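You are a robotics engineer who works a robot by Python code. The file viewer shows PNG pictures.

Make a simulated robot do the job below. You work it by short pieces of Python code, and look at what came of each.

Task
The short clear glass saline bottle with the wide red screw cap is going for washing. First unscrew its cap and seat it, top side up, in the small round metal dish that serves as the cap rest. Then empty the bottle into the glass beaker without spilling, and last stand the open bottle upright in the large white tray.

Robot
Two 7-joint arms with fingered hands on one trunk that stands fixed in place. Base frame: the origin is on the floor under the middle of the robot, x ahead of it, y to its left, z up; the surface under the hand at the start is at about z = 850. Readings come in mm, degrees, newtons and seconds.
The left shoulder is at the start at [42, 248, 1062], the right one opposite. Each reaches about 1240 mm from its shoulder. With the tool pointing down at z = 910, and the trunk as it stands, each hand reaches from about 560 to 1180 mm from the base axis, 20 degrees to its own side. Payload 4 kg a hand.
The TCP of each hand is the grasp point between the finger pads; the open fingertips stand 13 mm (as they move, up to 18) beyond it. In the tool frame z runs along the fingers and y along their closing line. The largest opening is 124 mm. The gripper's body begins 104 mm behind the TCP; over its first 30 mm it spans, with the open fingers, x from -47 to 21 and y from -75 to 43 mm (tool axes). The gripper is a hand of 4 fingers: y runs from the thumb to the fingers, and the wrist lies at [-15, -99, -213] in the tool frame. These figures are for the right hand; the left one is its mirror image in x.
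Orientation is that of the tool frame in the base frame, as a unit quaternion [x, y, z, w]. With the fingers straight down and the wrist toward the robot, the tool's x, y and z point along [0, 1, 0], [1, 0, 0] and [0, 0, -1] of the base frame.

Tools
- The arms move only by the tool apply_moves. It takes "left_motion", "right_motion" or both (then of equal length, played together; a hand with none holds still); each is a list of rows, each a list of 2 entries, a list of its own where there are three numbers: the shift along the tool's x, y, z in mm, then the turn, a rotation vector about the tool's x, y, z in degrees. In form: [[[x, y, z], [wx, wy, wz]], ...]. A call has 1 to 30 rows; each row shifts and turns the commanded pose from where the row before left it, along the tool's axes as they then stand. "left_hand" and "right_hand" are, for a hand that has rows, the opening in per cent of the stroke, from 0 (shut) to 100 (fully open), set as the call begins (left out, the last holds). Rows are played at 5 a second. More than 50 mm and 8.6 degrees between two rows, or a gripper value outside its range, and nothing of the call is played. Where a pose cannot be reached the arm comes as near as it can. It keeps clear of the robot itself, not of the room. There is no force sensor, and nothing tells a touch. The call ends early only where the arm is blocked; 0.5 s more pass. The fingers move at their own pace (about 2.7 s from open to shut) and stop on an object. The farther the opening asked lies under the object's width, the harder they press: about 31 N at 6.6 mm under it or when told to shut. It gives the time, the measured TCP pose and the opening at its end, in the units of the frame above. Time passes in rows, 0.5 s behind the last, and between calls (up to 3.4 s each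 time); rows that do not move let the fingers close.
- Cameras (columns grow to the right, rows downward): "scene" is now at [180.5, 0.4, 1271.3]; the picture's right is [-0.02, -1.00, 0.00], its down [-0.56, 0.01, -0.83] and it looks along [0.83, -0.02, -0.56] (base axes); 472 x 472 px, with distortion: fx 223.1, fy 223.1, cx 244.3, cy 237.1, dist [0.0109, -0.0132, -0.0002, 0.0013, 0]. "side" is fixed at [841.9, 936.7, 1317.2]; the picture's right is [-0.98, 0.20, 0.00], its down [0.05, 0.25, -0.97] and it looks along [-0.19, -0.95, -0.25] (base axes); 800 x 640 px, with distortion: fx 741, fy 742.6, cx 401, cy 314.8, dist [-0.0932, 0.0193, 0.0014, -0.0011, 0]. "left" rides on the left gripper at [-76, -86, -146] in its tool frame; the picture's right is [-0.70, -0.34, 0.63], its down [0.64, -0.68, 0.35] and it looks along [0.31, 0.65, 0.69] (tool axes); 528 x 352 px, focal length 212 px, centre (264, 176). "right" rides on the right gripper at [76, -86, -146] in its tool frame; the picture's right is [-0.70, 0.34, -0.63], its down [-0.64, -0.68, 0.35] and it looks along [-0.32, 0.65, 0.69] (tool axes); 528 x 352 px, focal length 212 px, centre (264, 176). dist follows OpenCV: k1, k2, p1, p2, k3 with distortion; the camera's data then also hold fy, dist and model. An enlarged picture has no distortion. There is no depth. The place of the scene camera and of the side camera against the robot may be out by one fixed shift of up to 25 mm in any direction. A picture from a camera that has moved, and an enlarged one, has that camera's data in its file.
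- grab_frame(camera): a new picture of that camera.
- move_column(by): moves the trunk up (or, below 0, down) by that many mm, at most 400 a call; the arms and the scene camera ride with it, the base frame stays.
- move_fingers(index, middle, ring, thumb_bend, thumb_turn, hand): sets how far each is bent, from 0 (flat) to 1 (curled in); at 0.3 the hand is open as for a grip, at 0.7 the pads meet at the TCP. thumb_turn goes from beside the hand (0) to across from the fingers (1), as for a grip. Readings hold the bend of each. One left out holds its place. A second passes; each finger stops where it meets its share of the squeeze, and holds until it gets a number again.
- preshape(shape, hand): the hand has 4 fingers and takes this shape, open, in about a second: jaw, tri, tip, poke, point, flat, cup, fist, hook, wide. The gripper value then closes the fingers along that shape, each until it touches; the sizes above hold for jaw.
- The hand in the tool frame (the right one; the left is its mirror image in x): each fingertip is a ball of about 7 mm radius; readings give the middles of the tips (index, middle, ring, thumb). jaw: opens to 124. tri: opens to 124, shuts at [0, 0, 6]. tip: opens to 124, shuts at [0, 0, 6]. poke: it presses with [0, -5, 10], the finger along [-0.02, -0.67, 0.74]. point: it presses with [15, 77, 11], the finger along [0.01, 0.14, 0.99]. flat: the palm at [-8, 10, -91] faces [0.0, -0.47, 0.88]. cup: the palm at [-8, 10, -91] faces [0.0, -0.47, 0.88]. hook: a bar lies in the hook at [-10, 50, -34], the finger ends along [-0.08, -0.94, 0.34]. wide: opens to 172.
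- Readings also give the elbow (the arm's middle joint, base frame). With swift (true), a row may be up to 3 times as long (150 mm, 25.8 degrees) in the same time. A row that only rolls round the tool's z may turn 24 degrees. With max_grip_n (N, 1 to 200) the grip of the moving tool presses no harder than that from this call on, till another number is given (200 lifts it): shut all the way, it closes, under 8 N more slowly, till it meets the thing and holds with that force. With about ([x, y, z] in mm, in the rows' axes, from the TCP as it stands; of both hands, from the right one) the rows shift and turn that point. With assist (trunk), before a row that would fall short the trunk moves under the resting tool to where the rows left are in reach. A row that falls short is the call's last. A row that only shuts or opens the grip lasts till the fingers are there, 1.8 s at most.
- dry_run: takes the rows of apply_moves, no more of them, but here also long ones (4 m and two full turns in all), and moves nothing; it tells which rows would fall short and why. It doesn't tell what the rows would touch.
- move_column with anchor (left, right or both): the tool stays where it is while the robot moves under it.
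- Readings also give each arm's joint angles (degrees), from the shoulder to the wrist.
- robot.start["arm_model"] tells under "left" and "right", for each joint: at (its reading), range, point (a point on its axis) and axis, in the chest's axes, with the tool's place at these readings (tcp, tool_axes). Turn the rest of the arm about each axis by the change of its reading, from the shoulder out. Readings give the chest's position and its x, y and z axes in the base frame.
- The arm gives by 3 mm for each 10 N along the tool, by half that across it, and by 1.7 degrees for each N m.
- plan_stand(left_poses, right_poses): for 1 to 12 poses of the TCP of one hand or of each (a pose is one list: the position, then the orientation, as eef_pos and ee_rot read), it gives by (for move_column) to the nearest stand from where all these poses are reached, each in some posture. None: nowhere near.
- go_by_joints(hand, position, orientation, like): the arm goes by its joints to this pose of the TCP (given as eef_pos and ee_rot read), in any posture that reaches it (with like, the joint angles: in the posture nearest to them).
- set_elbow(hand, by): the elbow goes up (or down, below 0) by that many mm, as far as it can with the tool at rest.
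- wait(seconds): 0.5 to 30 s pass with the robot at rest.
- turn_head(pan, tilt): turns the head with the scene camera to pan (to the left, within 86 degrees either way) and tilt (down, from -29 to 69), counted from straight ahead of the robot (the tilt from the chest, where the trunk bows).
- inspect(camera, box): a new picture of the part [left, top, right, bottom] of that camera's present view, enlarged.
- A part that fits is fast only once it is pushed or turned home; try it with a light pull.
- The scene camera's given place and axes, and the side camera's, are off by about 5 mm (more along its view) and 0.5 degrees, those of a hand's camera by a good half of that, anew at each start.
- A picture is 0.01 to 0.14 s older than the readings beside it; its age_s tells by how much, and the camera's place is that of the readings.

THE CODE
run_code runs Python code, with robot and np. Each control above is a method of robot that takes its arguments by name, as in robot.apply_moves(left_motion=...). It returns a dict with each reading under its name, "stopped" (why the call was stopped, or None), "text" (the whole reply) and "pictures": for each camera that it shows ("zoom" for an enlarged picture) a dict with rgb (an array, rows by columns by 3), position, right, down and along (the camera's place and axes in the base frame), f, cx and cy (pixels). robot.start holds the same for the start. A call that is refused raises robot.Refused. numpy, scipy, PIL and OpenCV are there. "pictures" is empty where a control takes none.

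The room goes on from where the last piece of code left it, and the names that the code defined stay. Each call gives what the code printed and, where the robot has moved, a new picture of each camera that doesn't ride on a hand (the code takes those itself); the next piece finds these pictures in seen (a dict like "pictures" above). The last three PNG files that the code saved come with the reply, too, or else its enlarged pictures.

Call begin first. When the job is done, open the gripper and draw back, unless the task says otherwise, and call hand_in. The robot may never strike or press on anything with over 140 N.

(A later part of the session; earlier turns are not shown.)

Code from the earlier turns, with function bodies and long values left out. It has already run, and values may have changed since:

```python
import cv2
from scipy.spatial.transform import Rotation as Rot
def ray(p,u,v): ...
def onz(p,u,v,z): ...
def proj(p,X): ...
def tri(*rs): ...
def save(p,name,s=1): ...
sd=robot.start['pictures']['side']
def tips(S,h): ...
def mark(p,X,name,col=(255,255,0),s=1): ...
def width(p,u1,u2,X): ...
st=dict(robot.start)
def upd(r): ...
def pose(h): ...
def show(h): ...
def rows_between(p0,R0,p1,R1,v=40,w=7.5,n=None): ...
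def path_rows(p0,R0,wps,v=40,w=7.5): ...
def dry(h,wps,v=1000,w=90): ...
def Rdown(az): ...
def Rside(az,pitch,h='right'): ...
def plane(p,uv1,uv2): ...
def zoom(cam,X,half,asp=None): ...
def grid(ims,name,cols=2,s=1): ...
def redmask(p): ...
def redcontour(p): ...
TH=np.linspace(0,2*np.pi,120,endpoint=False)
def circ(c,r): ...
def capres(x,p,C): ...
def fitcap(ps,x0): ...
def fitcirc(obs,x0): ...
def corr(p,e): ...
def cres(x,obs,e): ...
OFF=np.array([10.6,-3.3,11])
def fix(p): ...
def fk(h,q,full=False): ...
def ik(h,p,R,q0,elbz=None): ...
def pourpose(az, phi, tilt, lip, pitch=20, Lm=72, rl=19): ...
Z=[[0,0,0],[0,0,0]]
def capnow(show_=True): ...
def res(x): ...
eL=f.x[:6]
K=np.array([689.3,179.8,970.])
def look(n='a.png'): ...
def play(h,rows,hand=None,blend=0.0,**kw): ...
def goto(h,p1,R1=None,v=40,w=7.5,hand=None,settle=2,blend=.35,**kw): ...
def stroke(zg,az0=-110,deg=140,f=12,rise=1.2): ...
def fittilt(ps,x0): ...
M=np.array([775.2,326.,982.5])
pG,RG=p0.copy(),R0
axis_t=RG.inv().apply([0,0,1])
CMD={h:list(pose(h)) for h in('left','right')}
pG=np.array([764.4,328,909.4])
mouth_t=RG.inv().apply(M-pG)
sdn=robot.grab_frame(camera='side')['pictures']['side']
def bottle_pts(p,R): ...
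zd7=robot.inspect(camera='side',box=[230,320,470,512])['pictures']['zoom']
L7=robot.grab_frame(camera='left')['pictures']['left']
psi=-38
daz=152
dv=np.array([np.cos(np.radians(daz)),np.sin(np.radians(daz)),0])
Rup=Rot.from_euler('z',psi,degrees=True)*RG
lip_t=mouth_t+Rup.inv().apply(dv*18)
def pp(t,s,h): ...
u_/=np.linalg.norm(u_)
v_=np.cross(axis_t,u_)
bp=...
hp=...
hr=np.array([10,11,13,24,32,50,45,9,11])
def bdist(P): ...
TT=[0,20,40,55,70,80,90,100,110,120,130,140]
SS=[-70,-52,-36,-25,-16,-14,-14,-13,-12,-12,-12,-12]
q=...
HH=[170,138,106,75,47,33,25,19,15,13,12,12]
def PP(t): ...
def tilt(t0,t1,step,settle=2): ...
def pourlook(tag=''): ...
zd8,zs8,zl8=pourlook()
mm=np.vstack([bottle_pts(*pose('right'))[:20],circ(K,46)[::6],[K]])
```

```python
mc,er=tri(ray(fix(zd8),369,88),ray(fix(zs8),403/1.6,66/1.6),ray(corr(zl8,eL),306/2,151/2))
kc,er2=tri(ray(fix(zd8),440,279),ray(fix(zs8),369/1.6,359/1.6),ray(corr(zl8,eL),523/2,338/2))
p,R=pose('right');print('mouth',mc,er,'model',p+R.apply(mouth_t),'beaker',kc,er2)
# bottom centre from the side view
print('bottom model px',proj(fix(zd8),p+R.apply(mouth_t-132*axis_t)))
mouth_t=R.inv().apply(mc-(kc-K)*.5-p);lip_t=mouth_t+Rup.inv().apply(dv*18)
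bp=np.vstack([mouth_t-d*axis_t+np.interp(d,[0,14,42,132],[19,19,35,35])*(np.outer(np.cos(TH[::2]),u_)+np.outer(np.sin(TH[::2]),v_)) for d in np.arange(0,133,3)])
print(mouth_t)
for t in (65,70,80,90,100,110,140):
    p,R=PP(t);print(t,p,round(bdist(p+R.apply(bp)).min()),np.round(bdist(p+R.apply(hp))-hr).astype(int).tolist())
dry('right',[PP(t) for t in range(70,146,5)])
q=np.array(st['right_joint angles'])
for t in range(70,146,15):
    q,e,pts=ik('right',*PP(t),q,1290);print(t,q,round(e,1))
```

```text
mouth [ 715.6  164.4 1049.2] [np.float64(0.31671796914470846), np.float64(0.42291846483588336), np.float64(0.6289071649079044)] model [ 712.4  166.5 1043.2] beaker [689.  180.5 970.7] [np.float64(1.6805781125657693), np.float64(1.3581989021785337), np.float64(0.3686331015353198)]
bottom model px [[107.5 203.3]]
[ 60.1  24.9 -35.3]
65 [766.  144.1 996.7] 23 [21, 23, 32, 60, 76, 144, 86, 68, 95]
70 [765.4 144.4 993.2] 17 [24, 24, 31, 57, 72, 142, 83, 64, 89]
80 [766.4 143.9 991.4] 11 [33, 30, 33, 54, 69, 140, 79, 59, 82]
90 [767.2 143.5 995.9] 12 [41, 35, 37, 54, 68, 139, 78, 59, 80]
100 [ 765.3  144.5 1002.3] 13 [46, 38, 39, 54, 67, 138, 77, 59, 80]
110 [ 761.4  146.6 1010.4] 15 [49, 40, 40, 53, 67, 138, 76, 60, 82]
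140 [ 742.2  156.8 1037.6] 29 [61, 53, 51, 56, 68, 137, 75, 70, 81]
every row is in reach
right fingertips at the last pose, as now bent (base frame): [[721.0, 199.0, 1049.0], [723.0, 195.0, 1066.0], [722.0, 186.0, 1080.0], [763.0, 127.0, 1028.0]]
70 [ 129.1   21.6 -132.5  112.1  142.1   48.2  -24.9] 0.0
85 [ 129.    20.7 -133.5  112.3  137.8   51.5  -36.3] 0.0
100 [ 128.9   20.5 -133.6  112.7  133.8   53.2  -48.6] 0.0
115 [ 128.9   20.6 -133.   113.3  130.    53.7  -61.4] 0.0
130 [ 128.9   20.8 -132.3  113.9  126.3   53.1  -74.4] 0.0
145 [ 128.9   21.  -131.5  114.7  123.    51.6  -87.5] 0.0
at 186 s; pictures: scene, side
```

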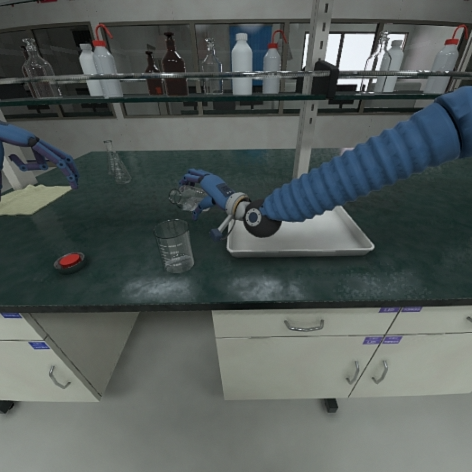

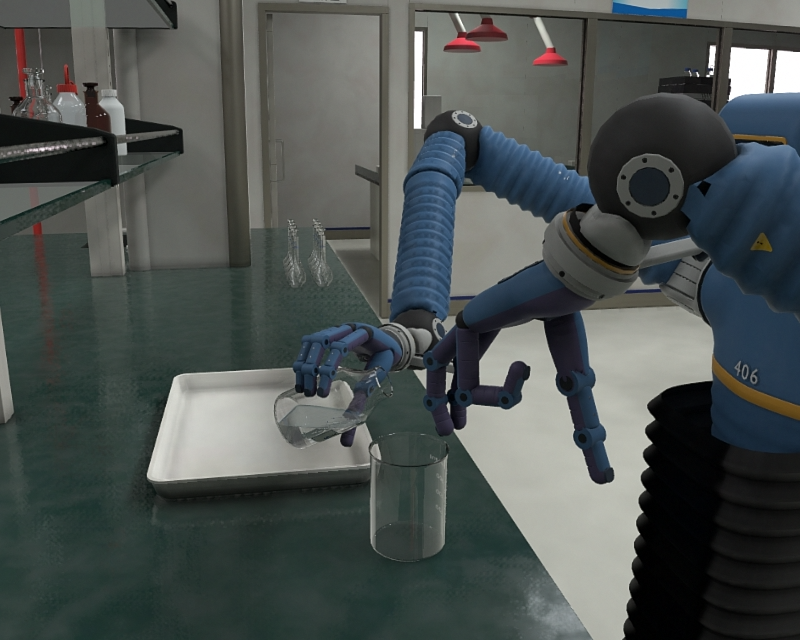

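```python
SS=[-70,-52,-36,-25,-13,-8,-7,-7,-8,-9,-10,-12]
HH=[170,138,106,75,50,35,26,19,15,13,12,12]
goto('right',*PP(66),v=3,settle=0,blend=0)
tilt(66,80,1.6,settle=1)
za=robot.inspect(camera='side',box=[270,350,520,575])['pictures']['zoom']
tilt(80,91,1.0,settle=0)
zd9,zs9,zl9=pourlook()
grid([za,zd9],'a.png',s=.85);save(zs9,'b.png',1.6);save(zl9,'c.png',2)
```

```text
right t 186.9 pos [763.6 144.1 997.8] z [0.52, 0.678, -0.519] y [0.4, 0.344, 0.85] w 80.1 q [127.3, 24.0, -129.0, 113.1, 144.5, 45.8, -25.7] elb [479.2, -431.0, 1277.2]
right t 189.3 pos [761.2 147.7 993.7] z [0.626, 0.621, -0.471] y [0.215, 0.443, 0.87] w 80.0 q [125.4, 24.4, -127.5, 113.8, 141.1, 48.0, -39.3] elb [485.1, -438.4, 1262.0]
right t 192.8 pos [760.3 146.4 997. ] z [0.7, 0.58, -0.417] y [0.067, 0.527, 0.847] w 80.6 q [124.6, 25.0, -126.7, 114.1, 137.6, 48.1, -48.8] elb [484.6, -440.3, 1255.3]
at 194 s; pictures: scene, side, a.png, b.png, c.png
```

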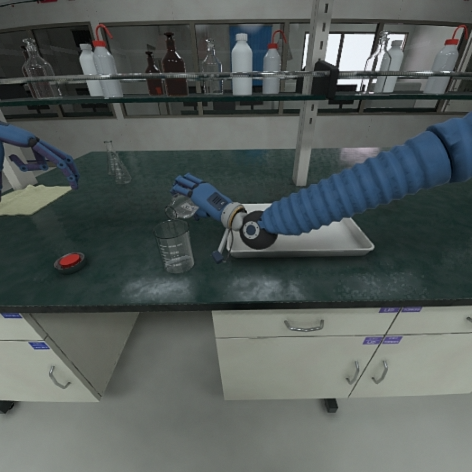

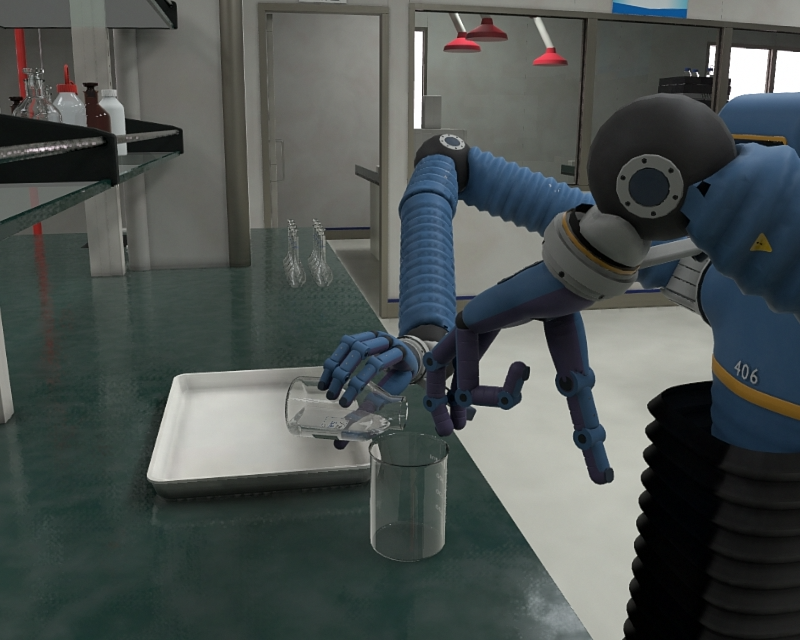

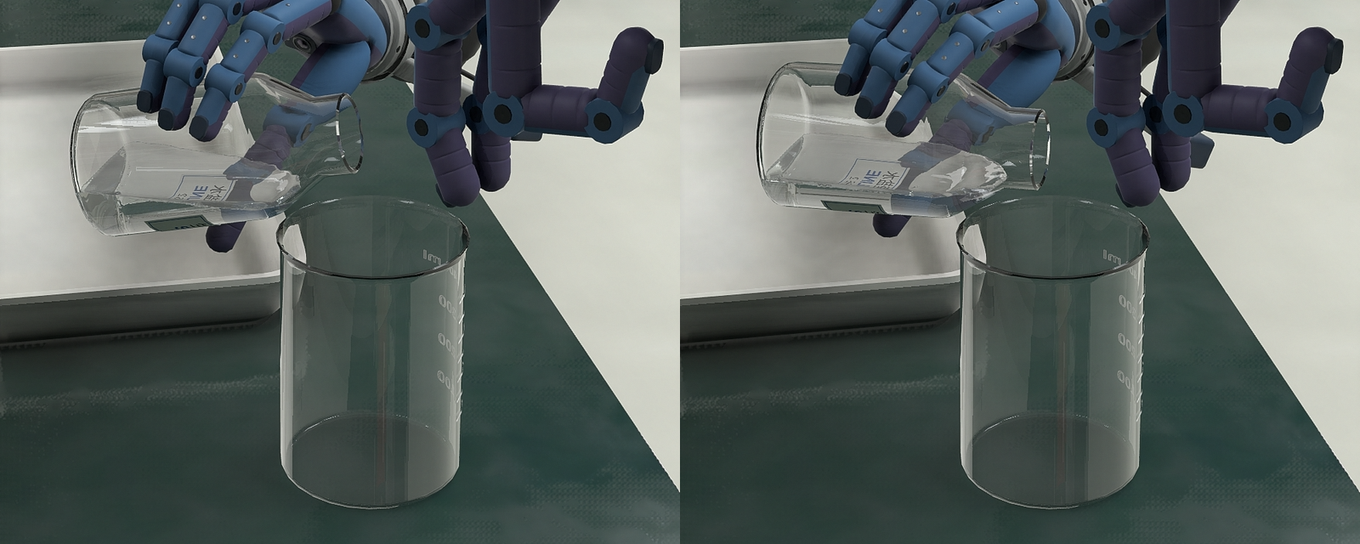

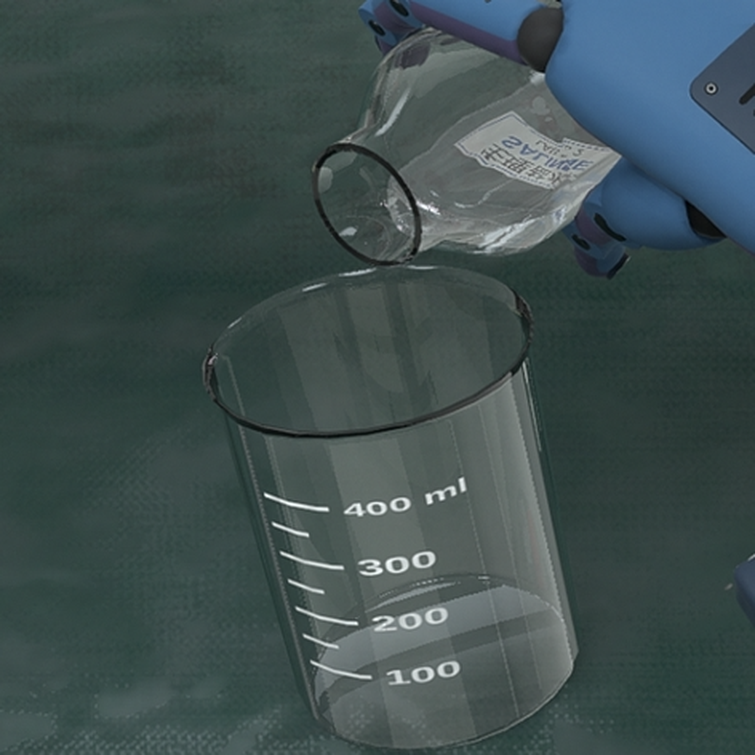

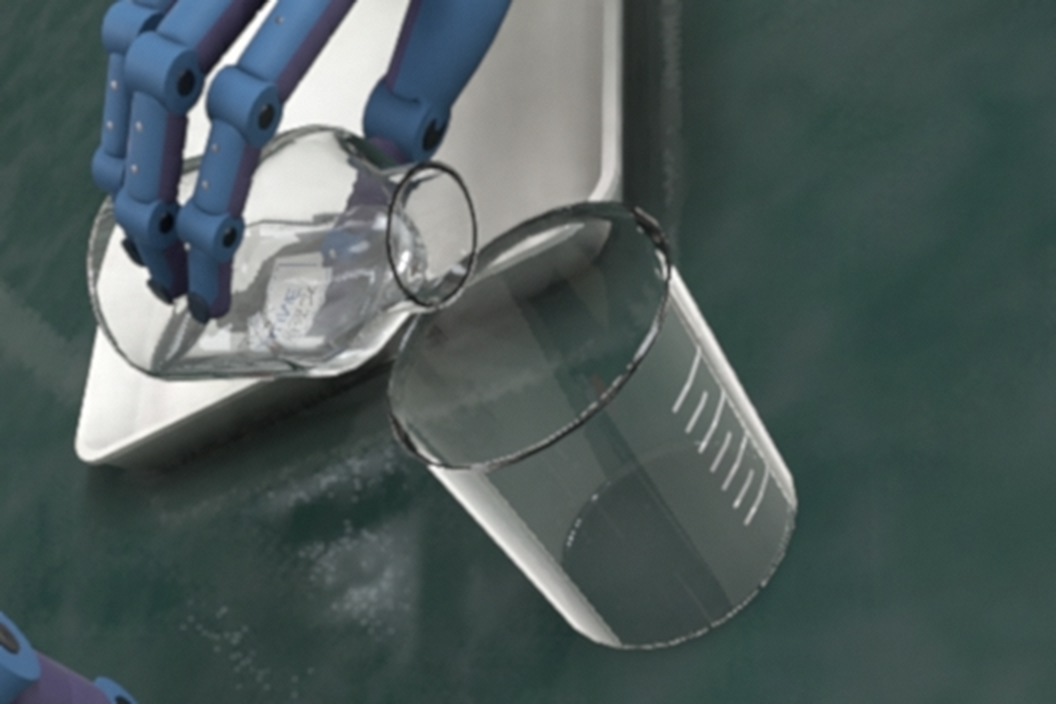

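```python
print(tri(ray(fix(zs9),367/1.6,204/1.6),ray(corr(zl9,eL),432/2,234/2)))
tilt(91,99,0.8,settle=0)
zd9,zs9,zl9=pourlook()
save(zd9,'a.png');save(zs9,'b.png',1.6);save(zl9,'c.png',2)
```

```text
(array([ 695. ,  175.5, 1014.5]), [np.float64(0.14573911761883318), np.float64(0.14573911761879102)])
right t 196.0 pos [ 761.5  147.5 1003.4] z [0.747, 0.557, -0.362] y [-0.037, 0.579, 0.815] w 81.1 q [123.2, 25.4, -125.4, 113.9, 135.1, 48.0, -56.0] elb [489.1, -444.5, 1243.6]
at 199 s; pictures: scene, side, a.png, b.png, c.png
```

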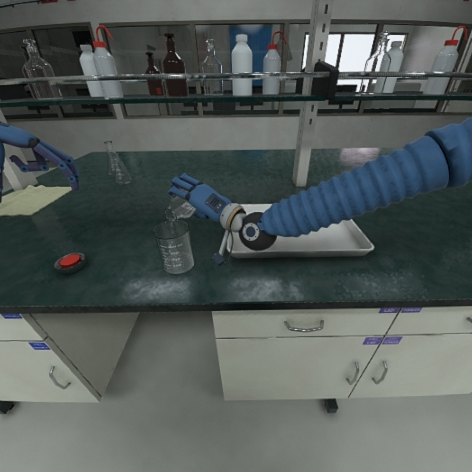

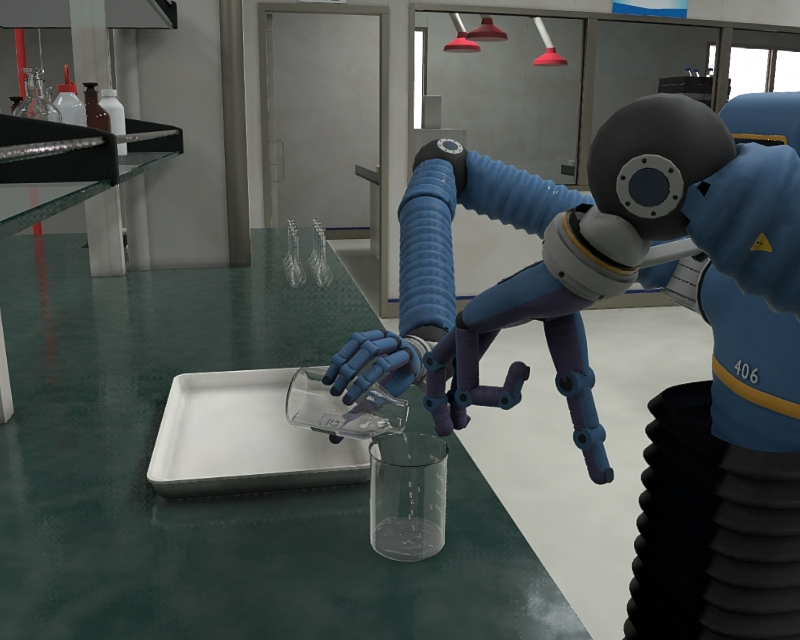

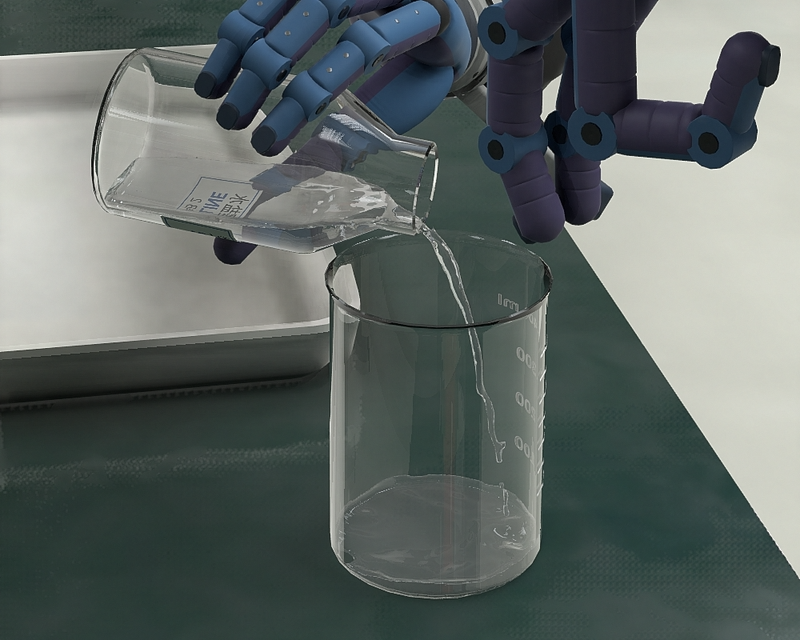

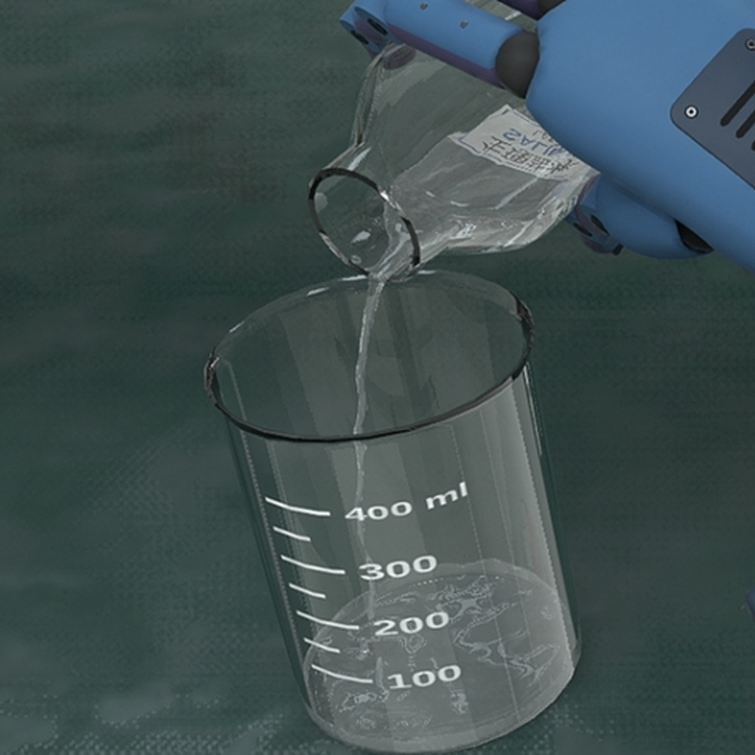

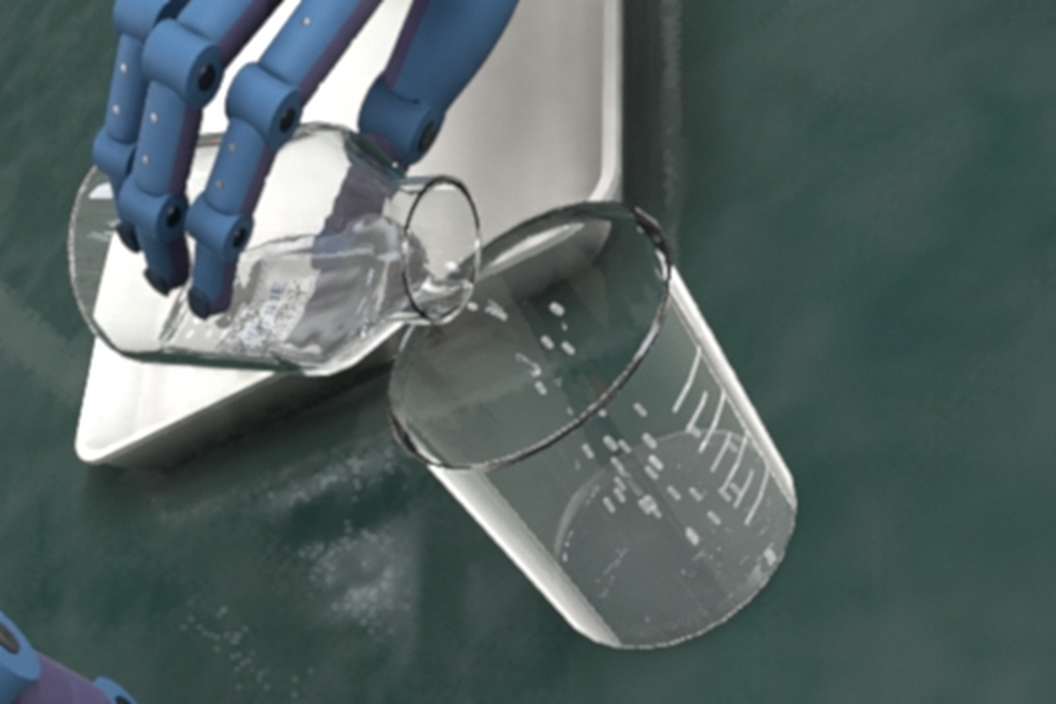

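```python
SS=[-70,-52,-36,-25,-13,-8,-7,-8,-11,-12,-12,-12]
tilt(99,120,0.75,settle=0)
zd9,zs9,zl9=pourlook()
save(zd9,'a.png');save(zs9,'b.png',1.6);save(zl9,'c.png',2)
```

```text
right t 208.6 pos [ 757.   147.6 1019.2] z [0.839, 0.509, -0.194] y [-0.277, 0.704, 0.654] w 81.2 q [124.4, 25.1, -125.9, 114.5, 129.0, 48.5, -71.7] elb [488.3, -442.6, 1247.6]
at 211 s; pictures: scene, side, a.png, b.png, c.png
```

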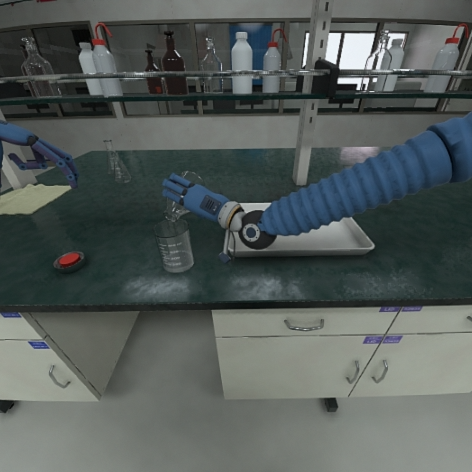

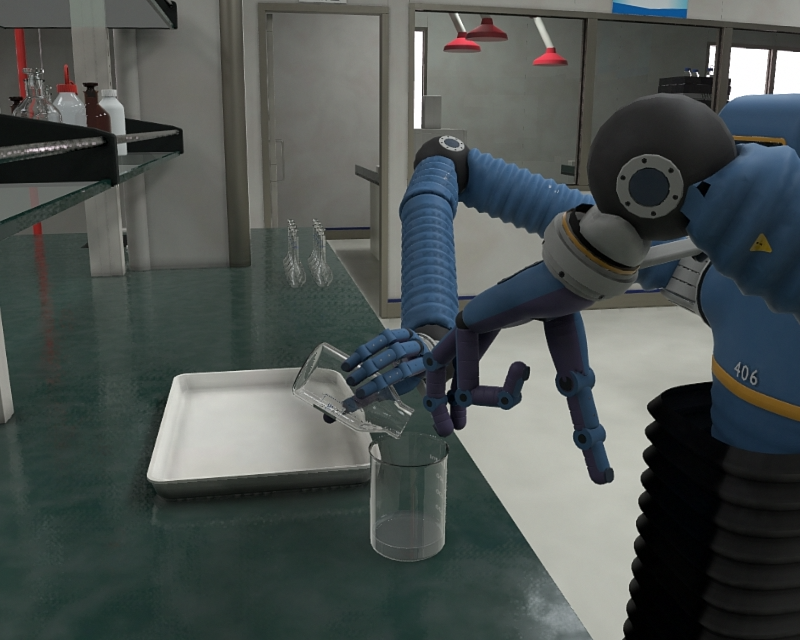

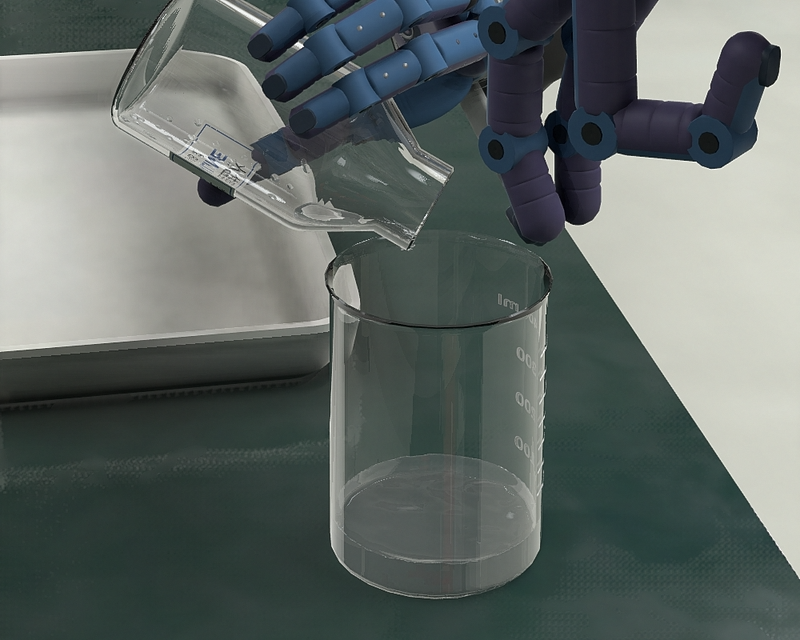

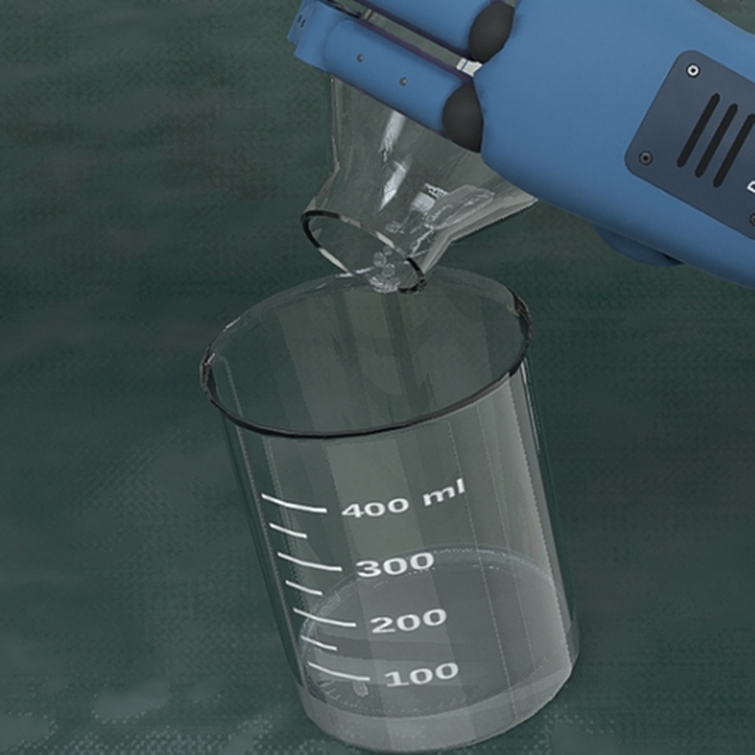

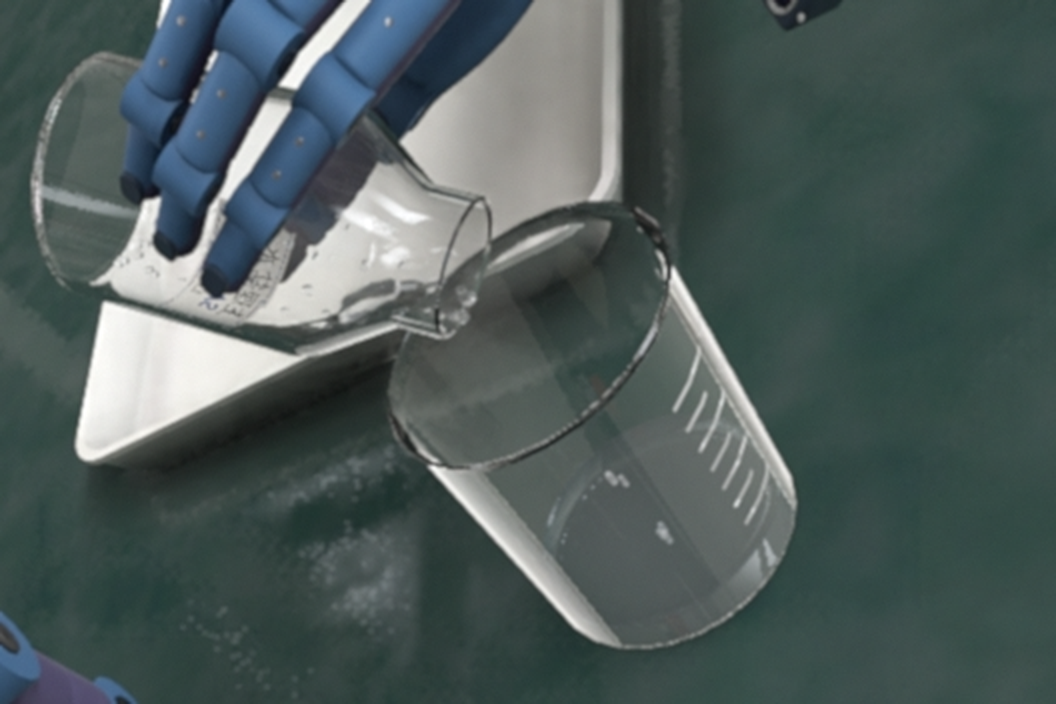

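```python
TT=TT+[160];SS=SS+[-14];HH=HH+[12]
for t in (130,140,152):
    p,R=PP(t);print(t,p,round(bdist(p+R.apply(bp)).min()),np.round(bdist(p+R.apply(hp))-hr).astype(int).tolist(),'cam',p+R.apply(hp[4]))
dry('right',[PP(t) for t in (130,140,152)])
tilt(120,152,1.3)
upd(robot.wait(seconds=5))
zd9=robot.inspect(camera='side',box=[290,300,490,460])['pictures']['zoom']
zl9=zoom('left',K+[20,-10,45],55)
zr9=robot.grab_frame(camera='right')['pictures']['right']
save(zd9,'a.png');save(zr9,'b.png',2);save(zl9,'c.png',2)
```

```text
130 [ 750.1  152.6 1028.9] 24 [56, 48, 47, 55, 67, 137, 75, 66, 86] cam [629.8  47.6 933.9]
140 [ 742.2  156.8 1037.6] 29 [61, 53, 51, 56, 68, 137, 75, 70, 81] cam [637.2  43.7 934.2]
152 [ 732.2  162.1 1045.9] 33 [69, 60, 56, 58, 69, 137, 75, 71, 71] cam [647.   38.5 936.5]
every row is in reach
right fingertips at the last pose, as now bent (base frame): [[714.0, 205.0, 1050.0], [714.0, 201.0, 1067.0], [712.0, 192.0, 1082.0], [759.0, 132.0, 1037.0]]
right t 221.1 pos [ 733.6  163.2 1046.3] z [0.862, 0.497, 0.099] y [-0.505, 0.827, 0.248] w 81.6 q [125.9, 24.2, -126.0, 115.8, 121.7, 46.2, -97.3] elb [483.7, -434.3, 1259.8]
at 226 s; pictures: scene, side, a.png, b.png, c.png
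```

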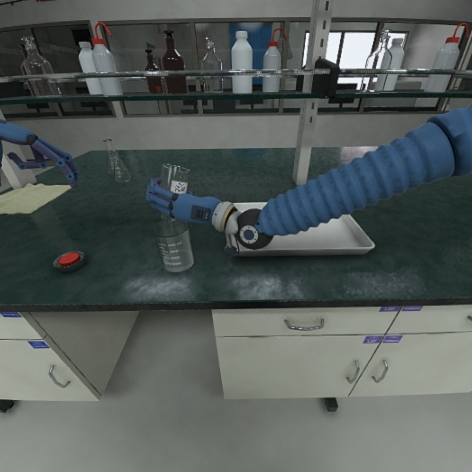

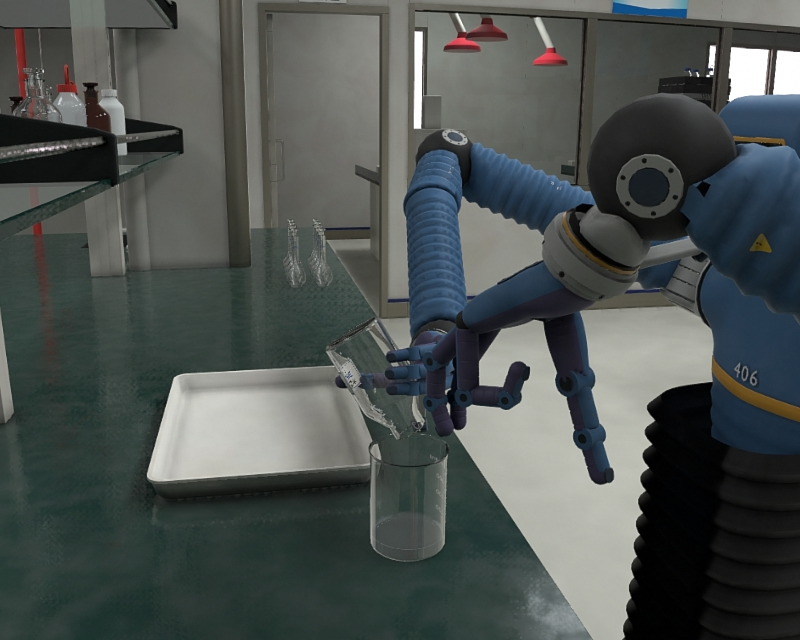

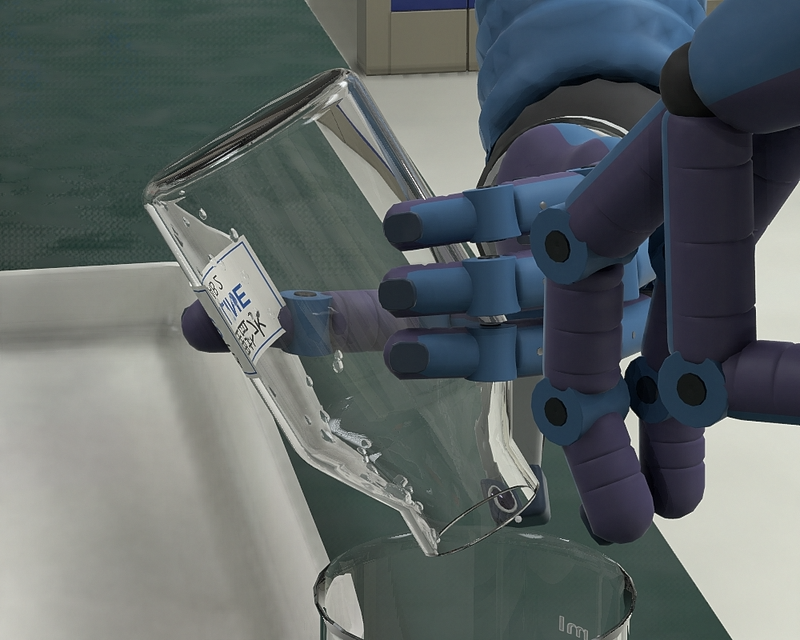

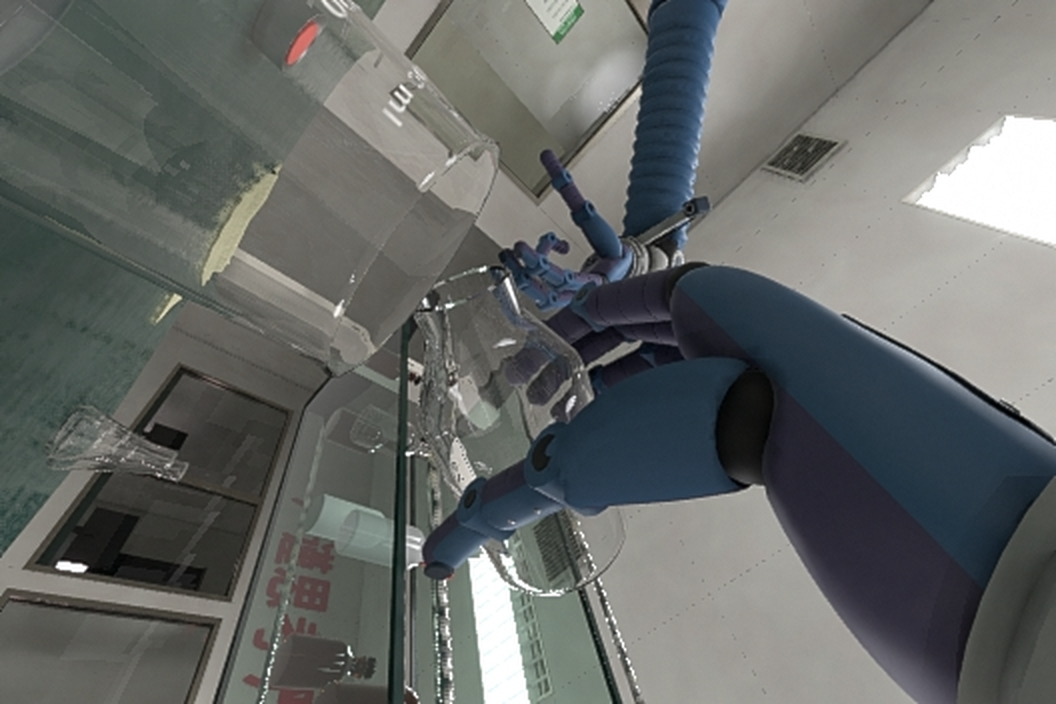

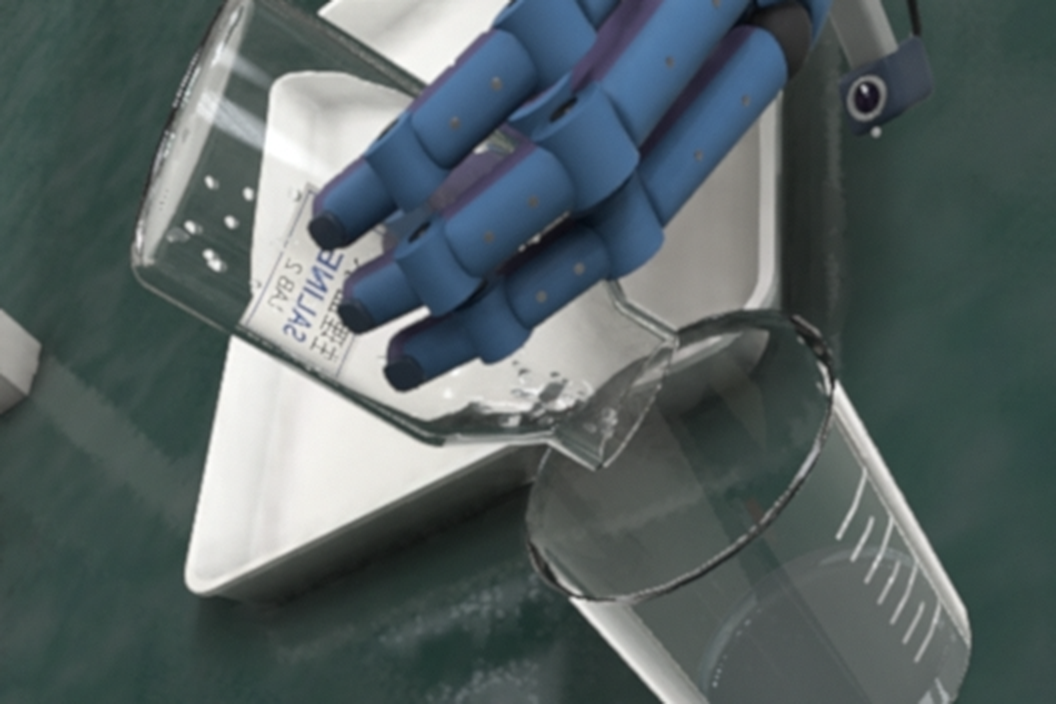

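```python
TT=TT+[180];SS=SS+[-18];HH=HH+[12]
for t in (160,172):
    p,R=PP(t);print(t,p,round(bdist(p+R.apply(bp)).min()),np.round(bdist(p+R.apply(hp))-hr).astype(int).tolist(),'cam',p+R.apply(hp[4]),'wrist',p+R.apply(hp[5]))
r=dry('right',[PP(t) for t in (160,172)])
if 'every row' in r['text']:
    tilt(152,172,2)
    upd(robot.wait(seconds=2))
    za=robot.inspect(camera='side',box=[310,300,510,460])['pictures']['zoom']
    upd(robot.wait(seconds=8))
    zd9=robot.inspect(camera='side',box=[310,300,510,460])['pictures']['zoom']
    zl9=zoom('left',K+[10,-5,65],60)
    save(za,'a.png');save(zd9,'b.png');save(zl9,'c.png',2)
```

```text
160 [ 724.8  166.  1049.8] 32 [74, 65, 59, 58, 71, 137, 75, 71, 64] cam [653.1  35.3 939.2] wrist [ 595.9  -27.7 1014.6]
172 [ 714.   171.8 1053.3] 31 [81, 72, 63, 58, 74, 137, 73, 67, 52] cam [662.7  30.2 944.6] wrist [ 592.   -25.7 1014.1]
every row is in reach
right fingertips at the last pose, as now bent (base frame): [[695.0, 211.0, 1045.0], [690.0, 210.0, 1061.0], [682.0, 204.0, 1076.0], [740.0, 140.0, 1058.0]]
right t 228.7 pos [ 712.1  171.  1054. ] z [0.803, 0.527, 0.278] y [-0.536, 0.843, -0.053] w 81.6 q [125.1, 24.2, -125.8, 116.8, 117.6, 43.3, -115.1] elb [487.0, -434.0, 1266.8]
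at 239 s; pictures: scene, side, a.png, b.png, c.png
```

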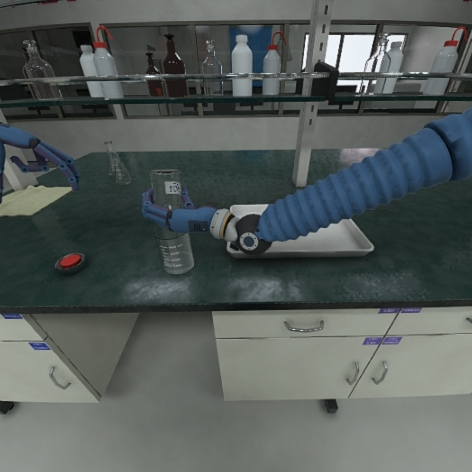

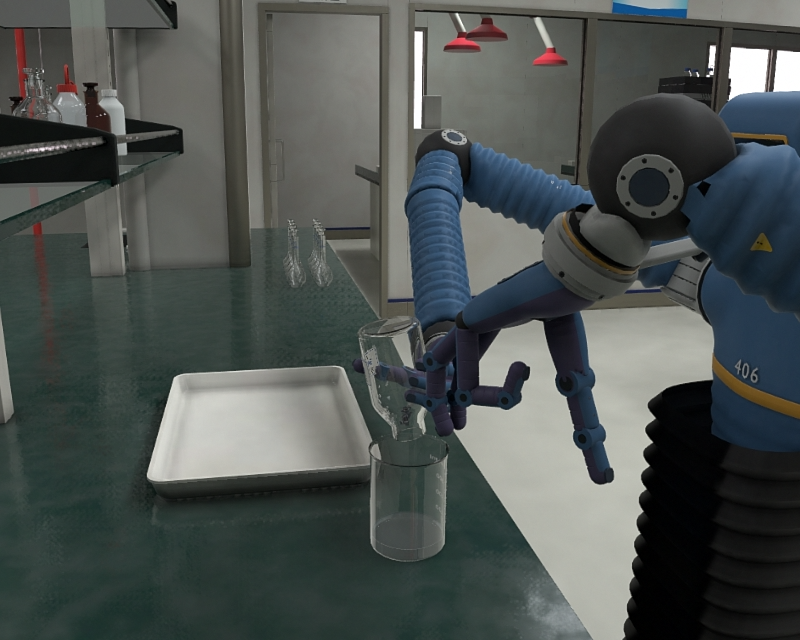

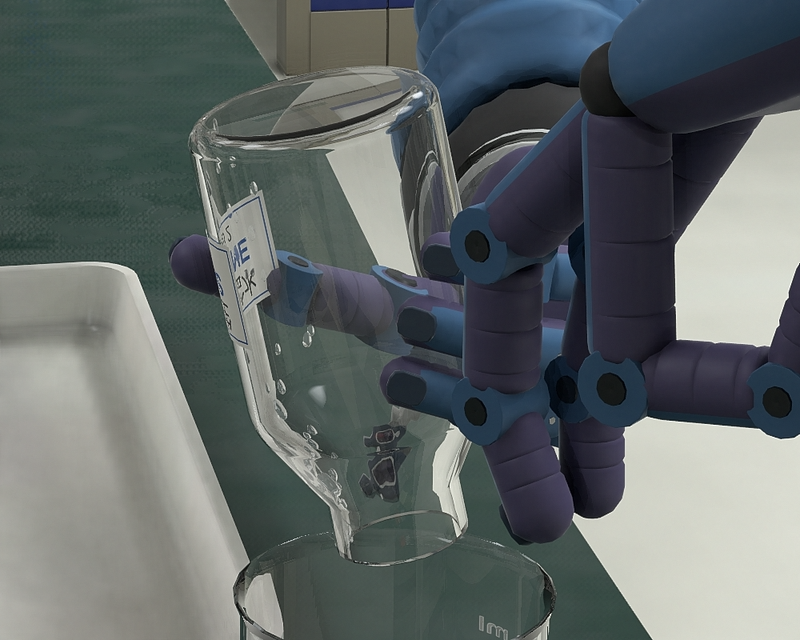

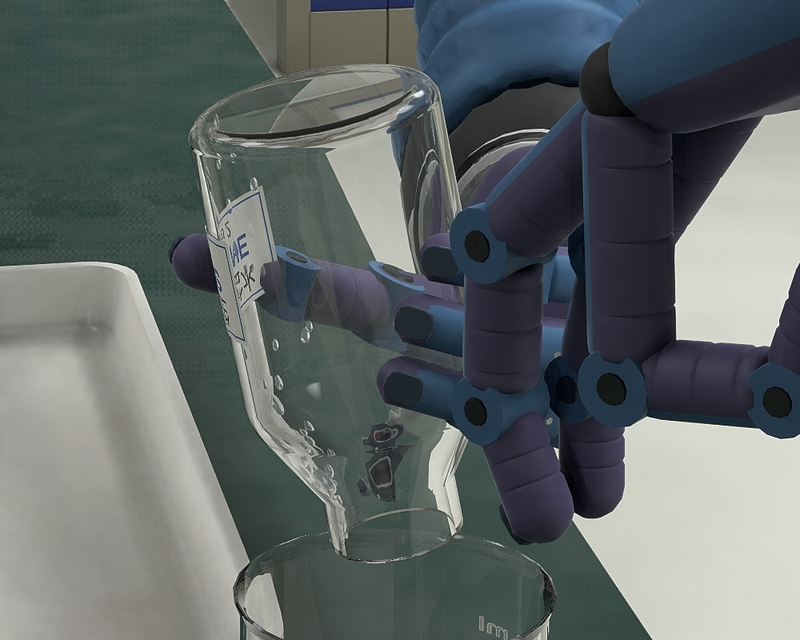

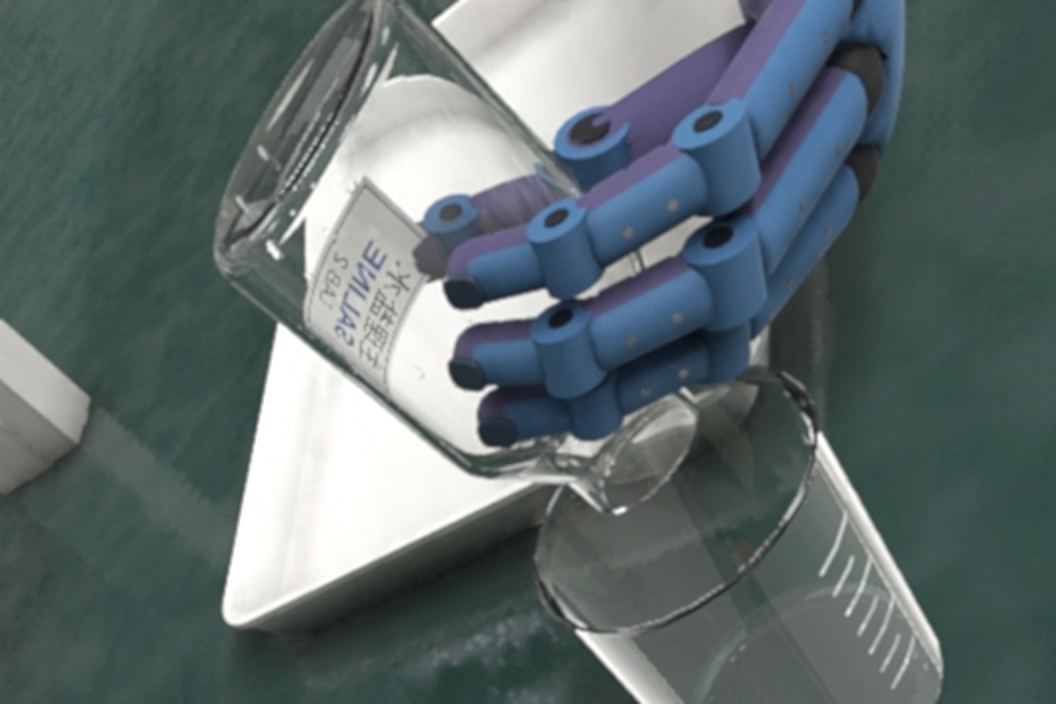

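```python
tilt(172,90,3.5,settle=1)
tilt(90,0,4.5)
p,R=pose('right')
zd10=robot.inspect(camera='side',box=[240,290,490,490])['pictures']['zoom']
mark(fix(zd10),bottle_pts(p,R),'a.png')
zs10=zoom('scene',p+R.apply(mouth_t-66*axis_t)-OFF,45);mark(fix(zs10),bottle_pts(p,R),'b.png',s=1.6)
zb=robot.inspect(camera='side',box=[330,420,520,572])['pictures']['zoom'];save(zb,'c.png')
for ps in (-38,-55,-70):
    Rp=Rot.from_euler('z',ps,degrees=True)*RG;q=np.array(st['right_joint angles'])
    for pt in ([800,0,1060],[845,-140,1060],[845,-140,912]):
        q,e,pts=ik('right',np.array(pt),Rp,q,1250);print(ps,pt,q,round(e,1),pts[3],pts[5])
```

```text
right t 244.0 pos [760.7 146.7 997.6] z [0.699, 0.583, -0.415] y [0.077, 0.515, 0.853] w 80.1 q [109.6, 31.6, -108.6, 114.0, 141.8, 38.4, -66.1] elb [496.7, -490.2, 1136.8]
right t 248.8 pos [ 754.4  150.7 1068.8] z [0.031, 0.941, -0.338] y [0.983, 0.033, 0.179] w 80.1 q [130.5, 27.9, -123.2, 109.8, 164.1, 22.2, 22.7] elb [454.6, -463.5, 1296.4]
-38 [800, 0, 1060] [ 128.5   40.9 -125.3  106.2  128.8   10.6   50. ] 0.0 [ 410.7 -564.5 1249.8] [ 699.4 -209.1 1101. ]
-38 [845, -140, 1060] [ 132.5   46.9 -134.    98.2   58.8   16.   118.5] 0.0 [ 367.4 -608.5 1250.4] [ 744.4 -349.1 1100.9]
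-38 [845, -140, 912] [ 127.5   39.8 -147.    97.    85.8   30.4   90.5] 0.2 [ 418.3 -564.1 1234.7] [ 744.4 -349.   953.2]
-55 [800, 0, 1060] [ 138.4   34.2 -137.3  113.7  164.    31.    28.3] 4.7 [ 400.5 -518.9 1326.1] [ 645.8 -174.6 1095.8]
-55 [845, -140, 1060] [ 133.7   49.1 -132.1  107.7  160.6   15.8   20. ] 0.0 [ 352.1 -621.9 1250.1] [ 687.6 -310.6 1100.9]
-55 [845, -140, 912] [ 129.6   40.6 -147.   106.4  132.6   31.7   49.3] 0.0 [ 407.5 -570.4 1245.9] [ 687.6 -310.5  953. ]
-70 [800, 0, 1060] [ 143.9   25.8 -147.   116.4  164.    45.7   40.2] 31.1 [ 399.8 -455.3 1379.6] [ 624.9 -158.1 1075.1]
-70 [845, -140, 1060] [ 143.4   40.  -147.   112.8  164.    35.    30.4] 12.9 [ 356.2 -565.4 1330.5] [ 655.6 -277.  1087.7]
-70 [845, -140, 912] [ 129.5   39.4 -145.1  112.5  161.    44.7   27.5] 0.0 [ 413.6 -561.  1250. ] [ 648.9 -264.   952.9]
at 249 s; pictures: scene, side, a.png, b.png, c.png
```

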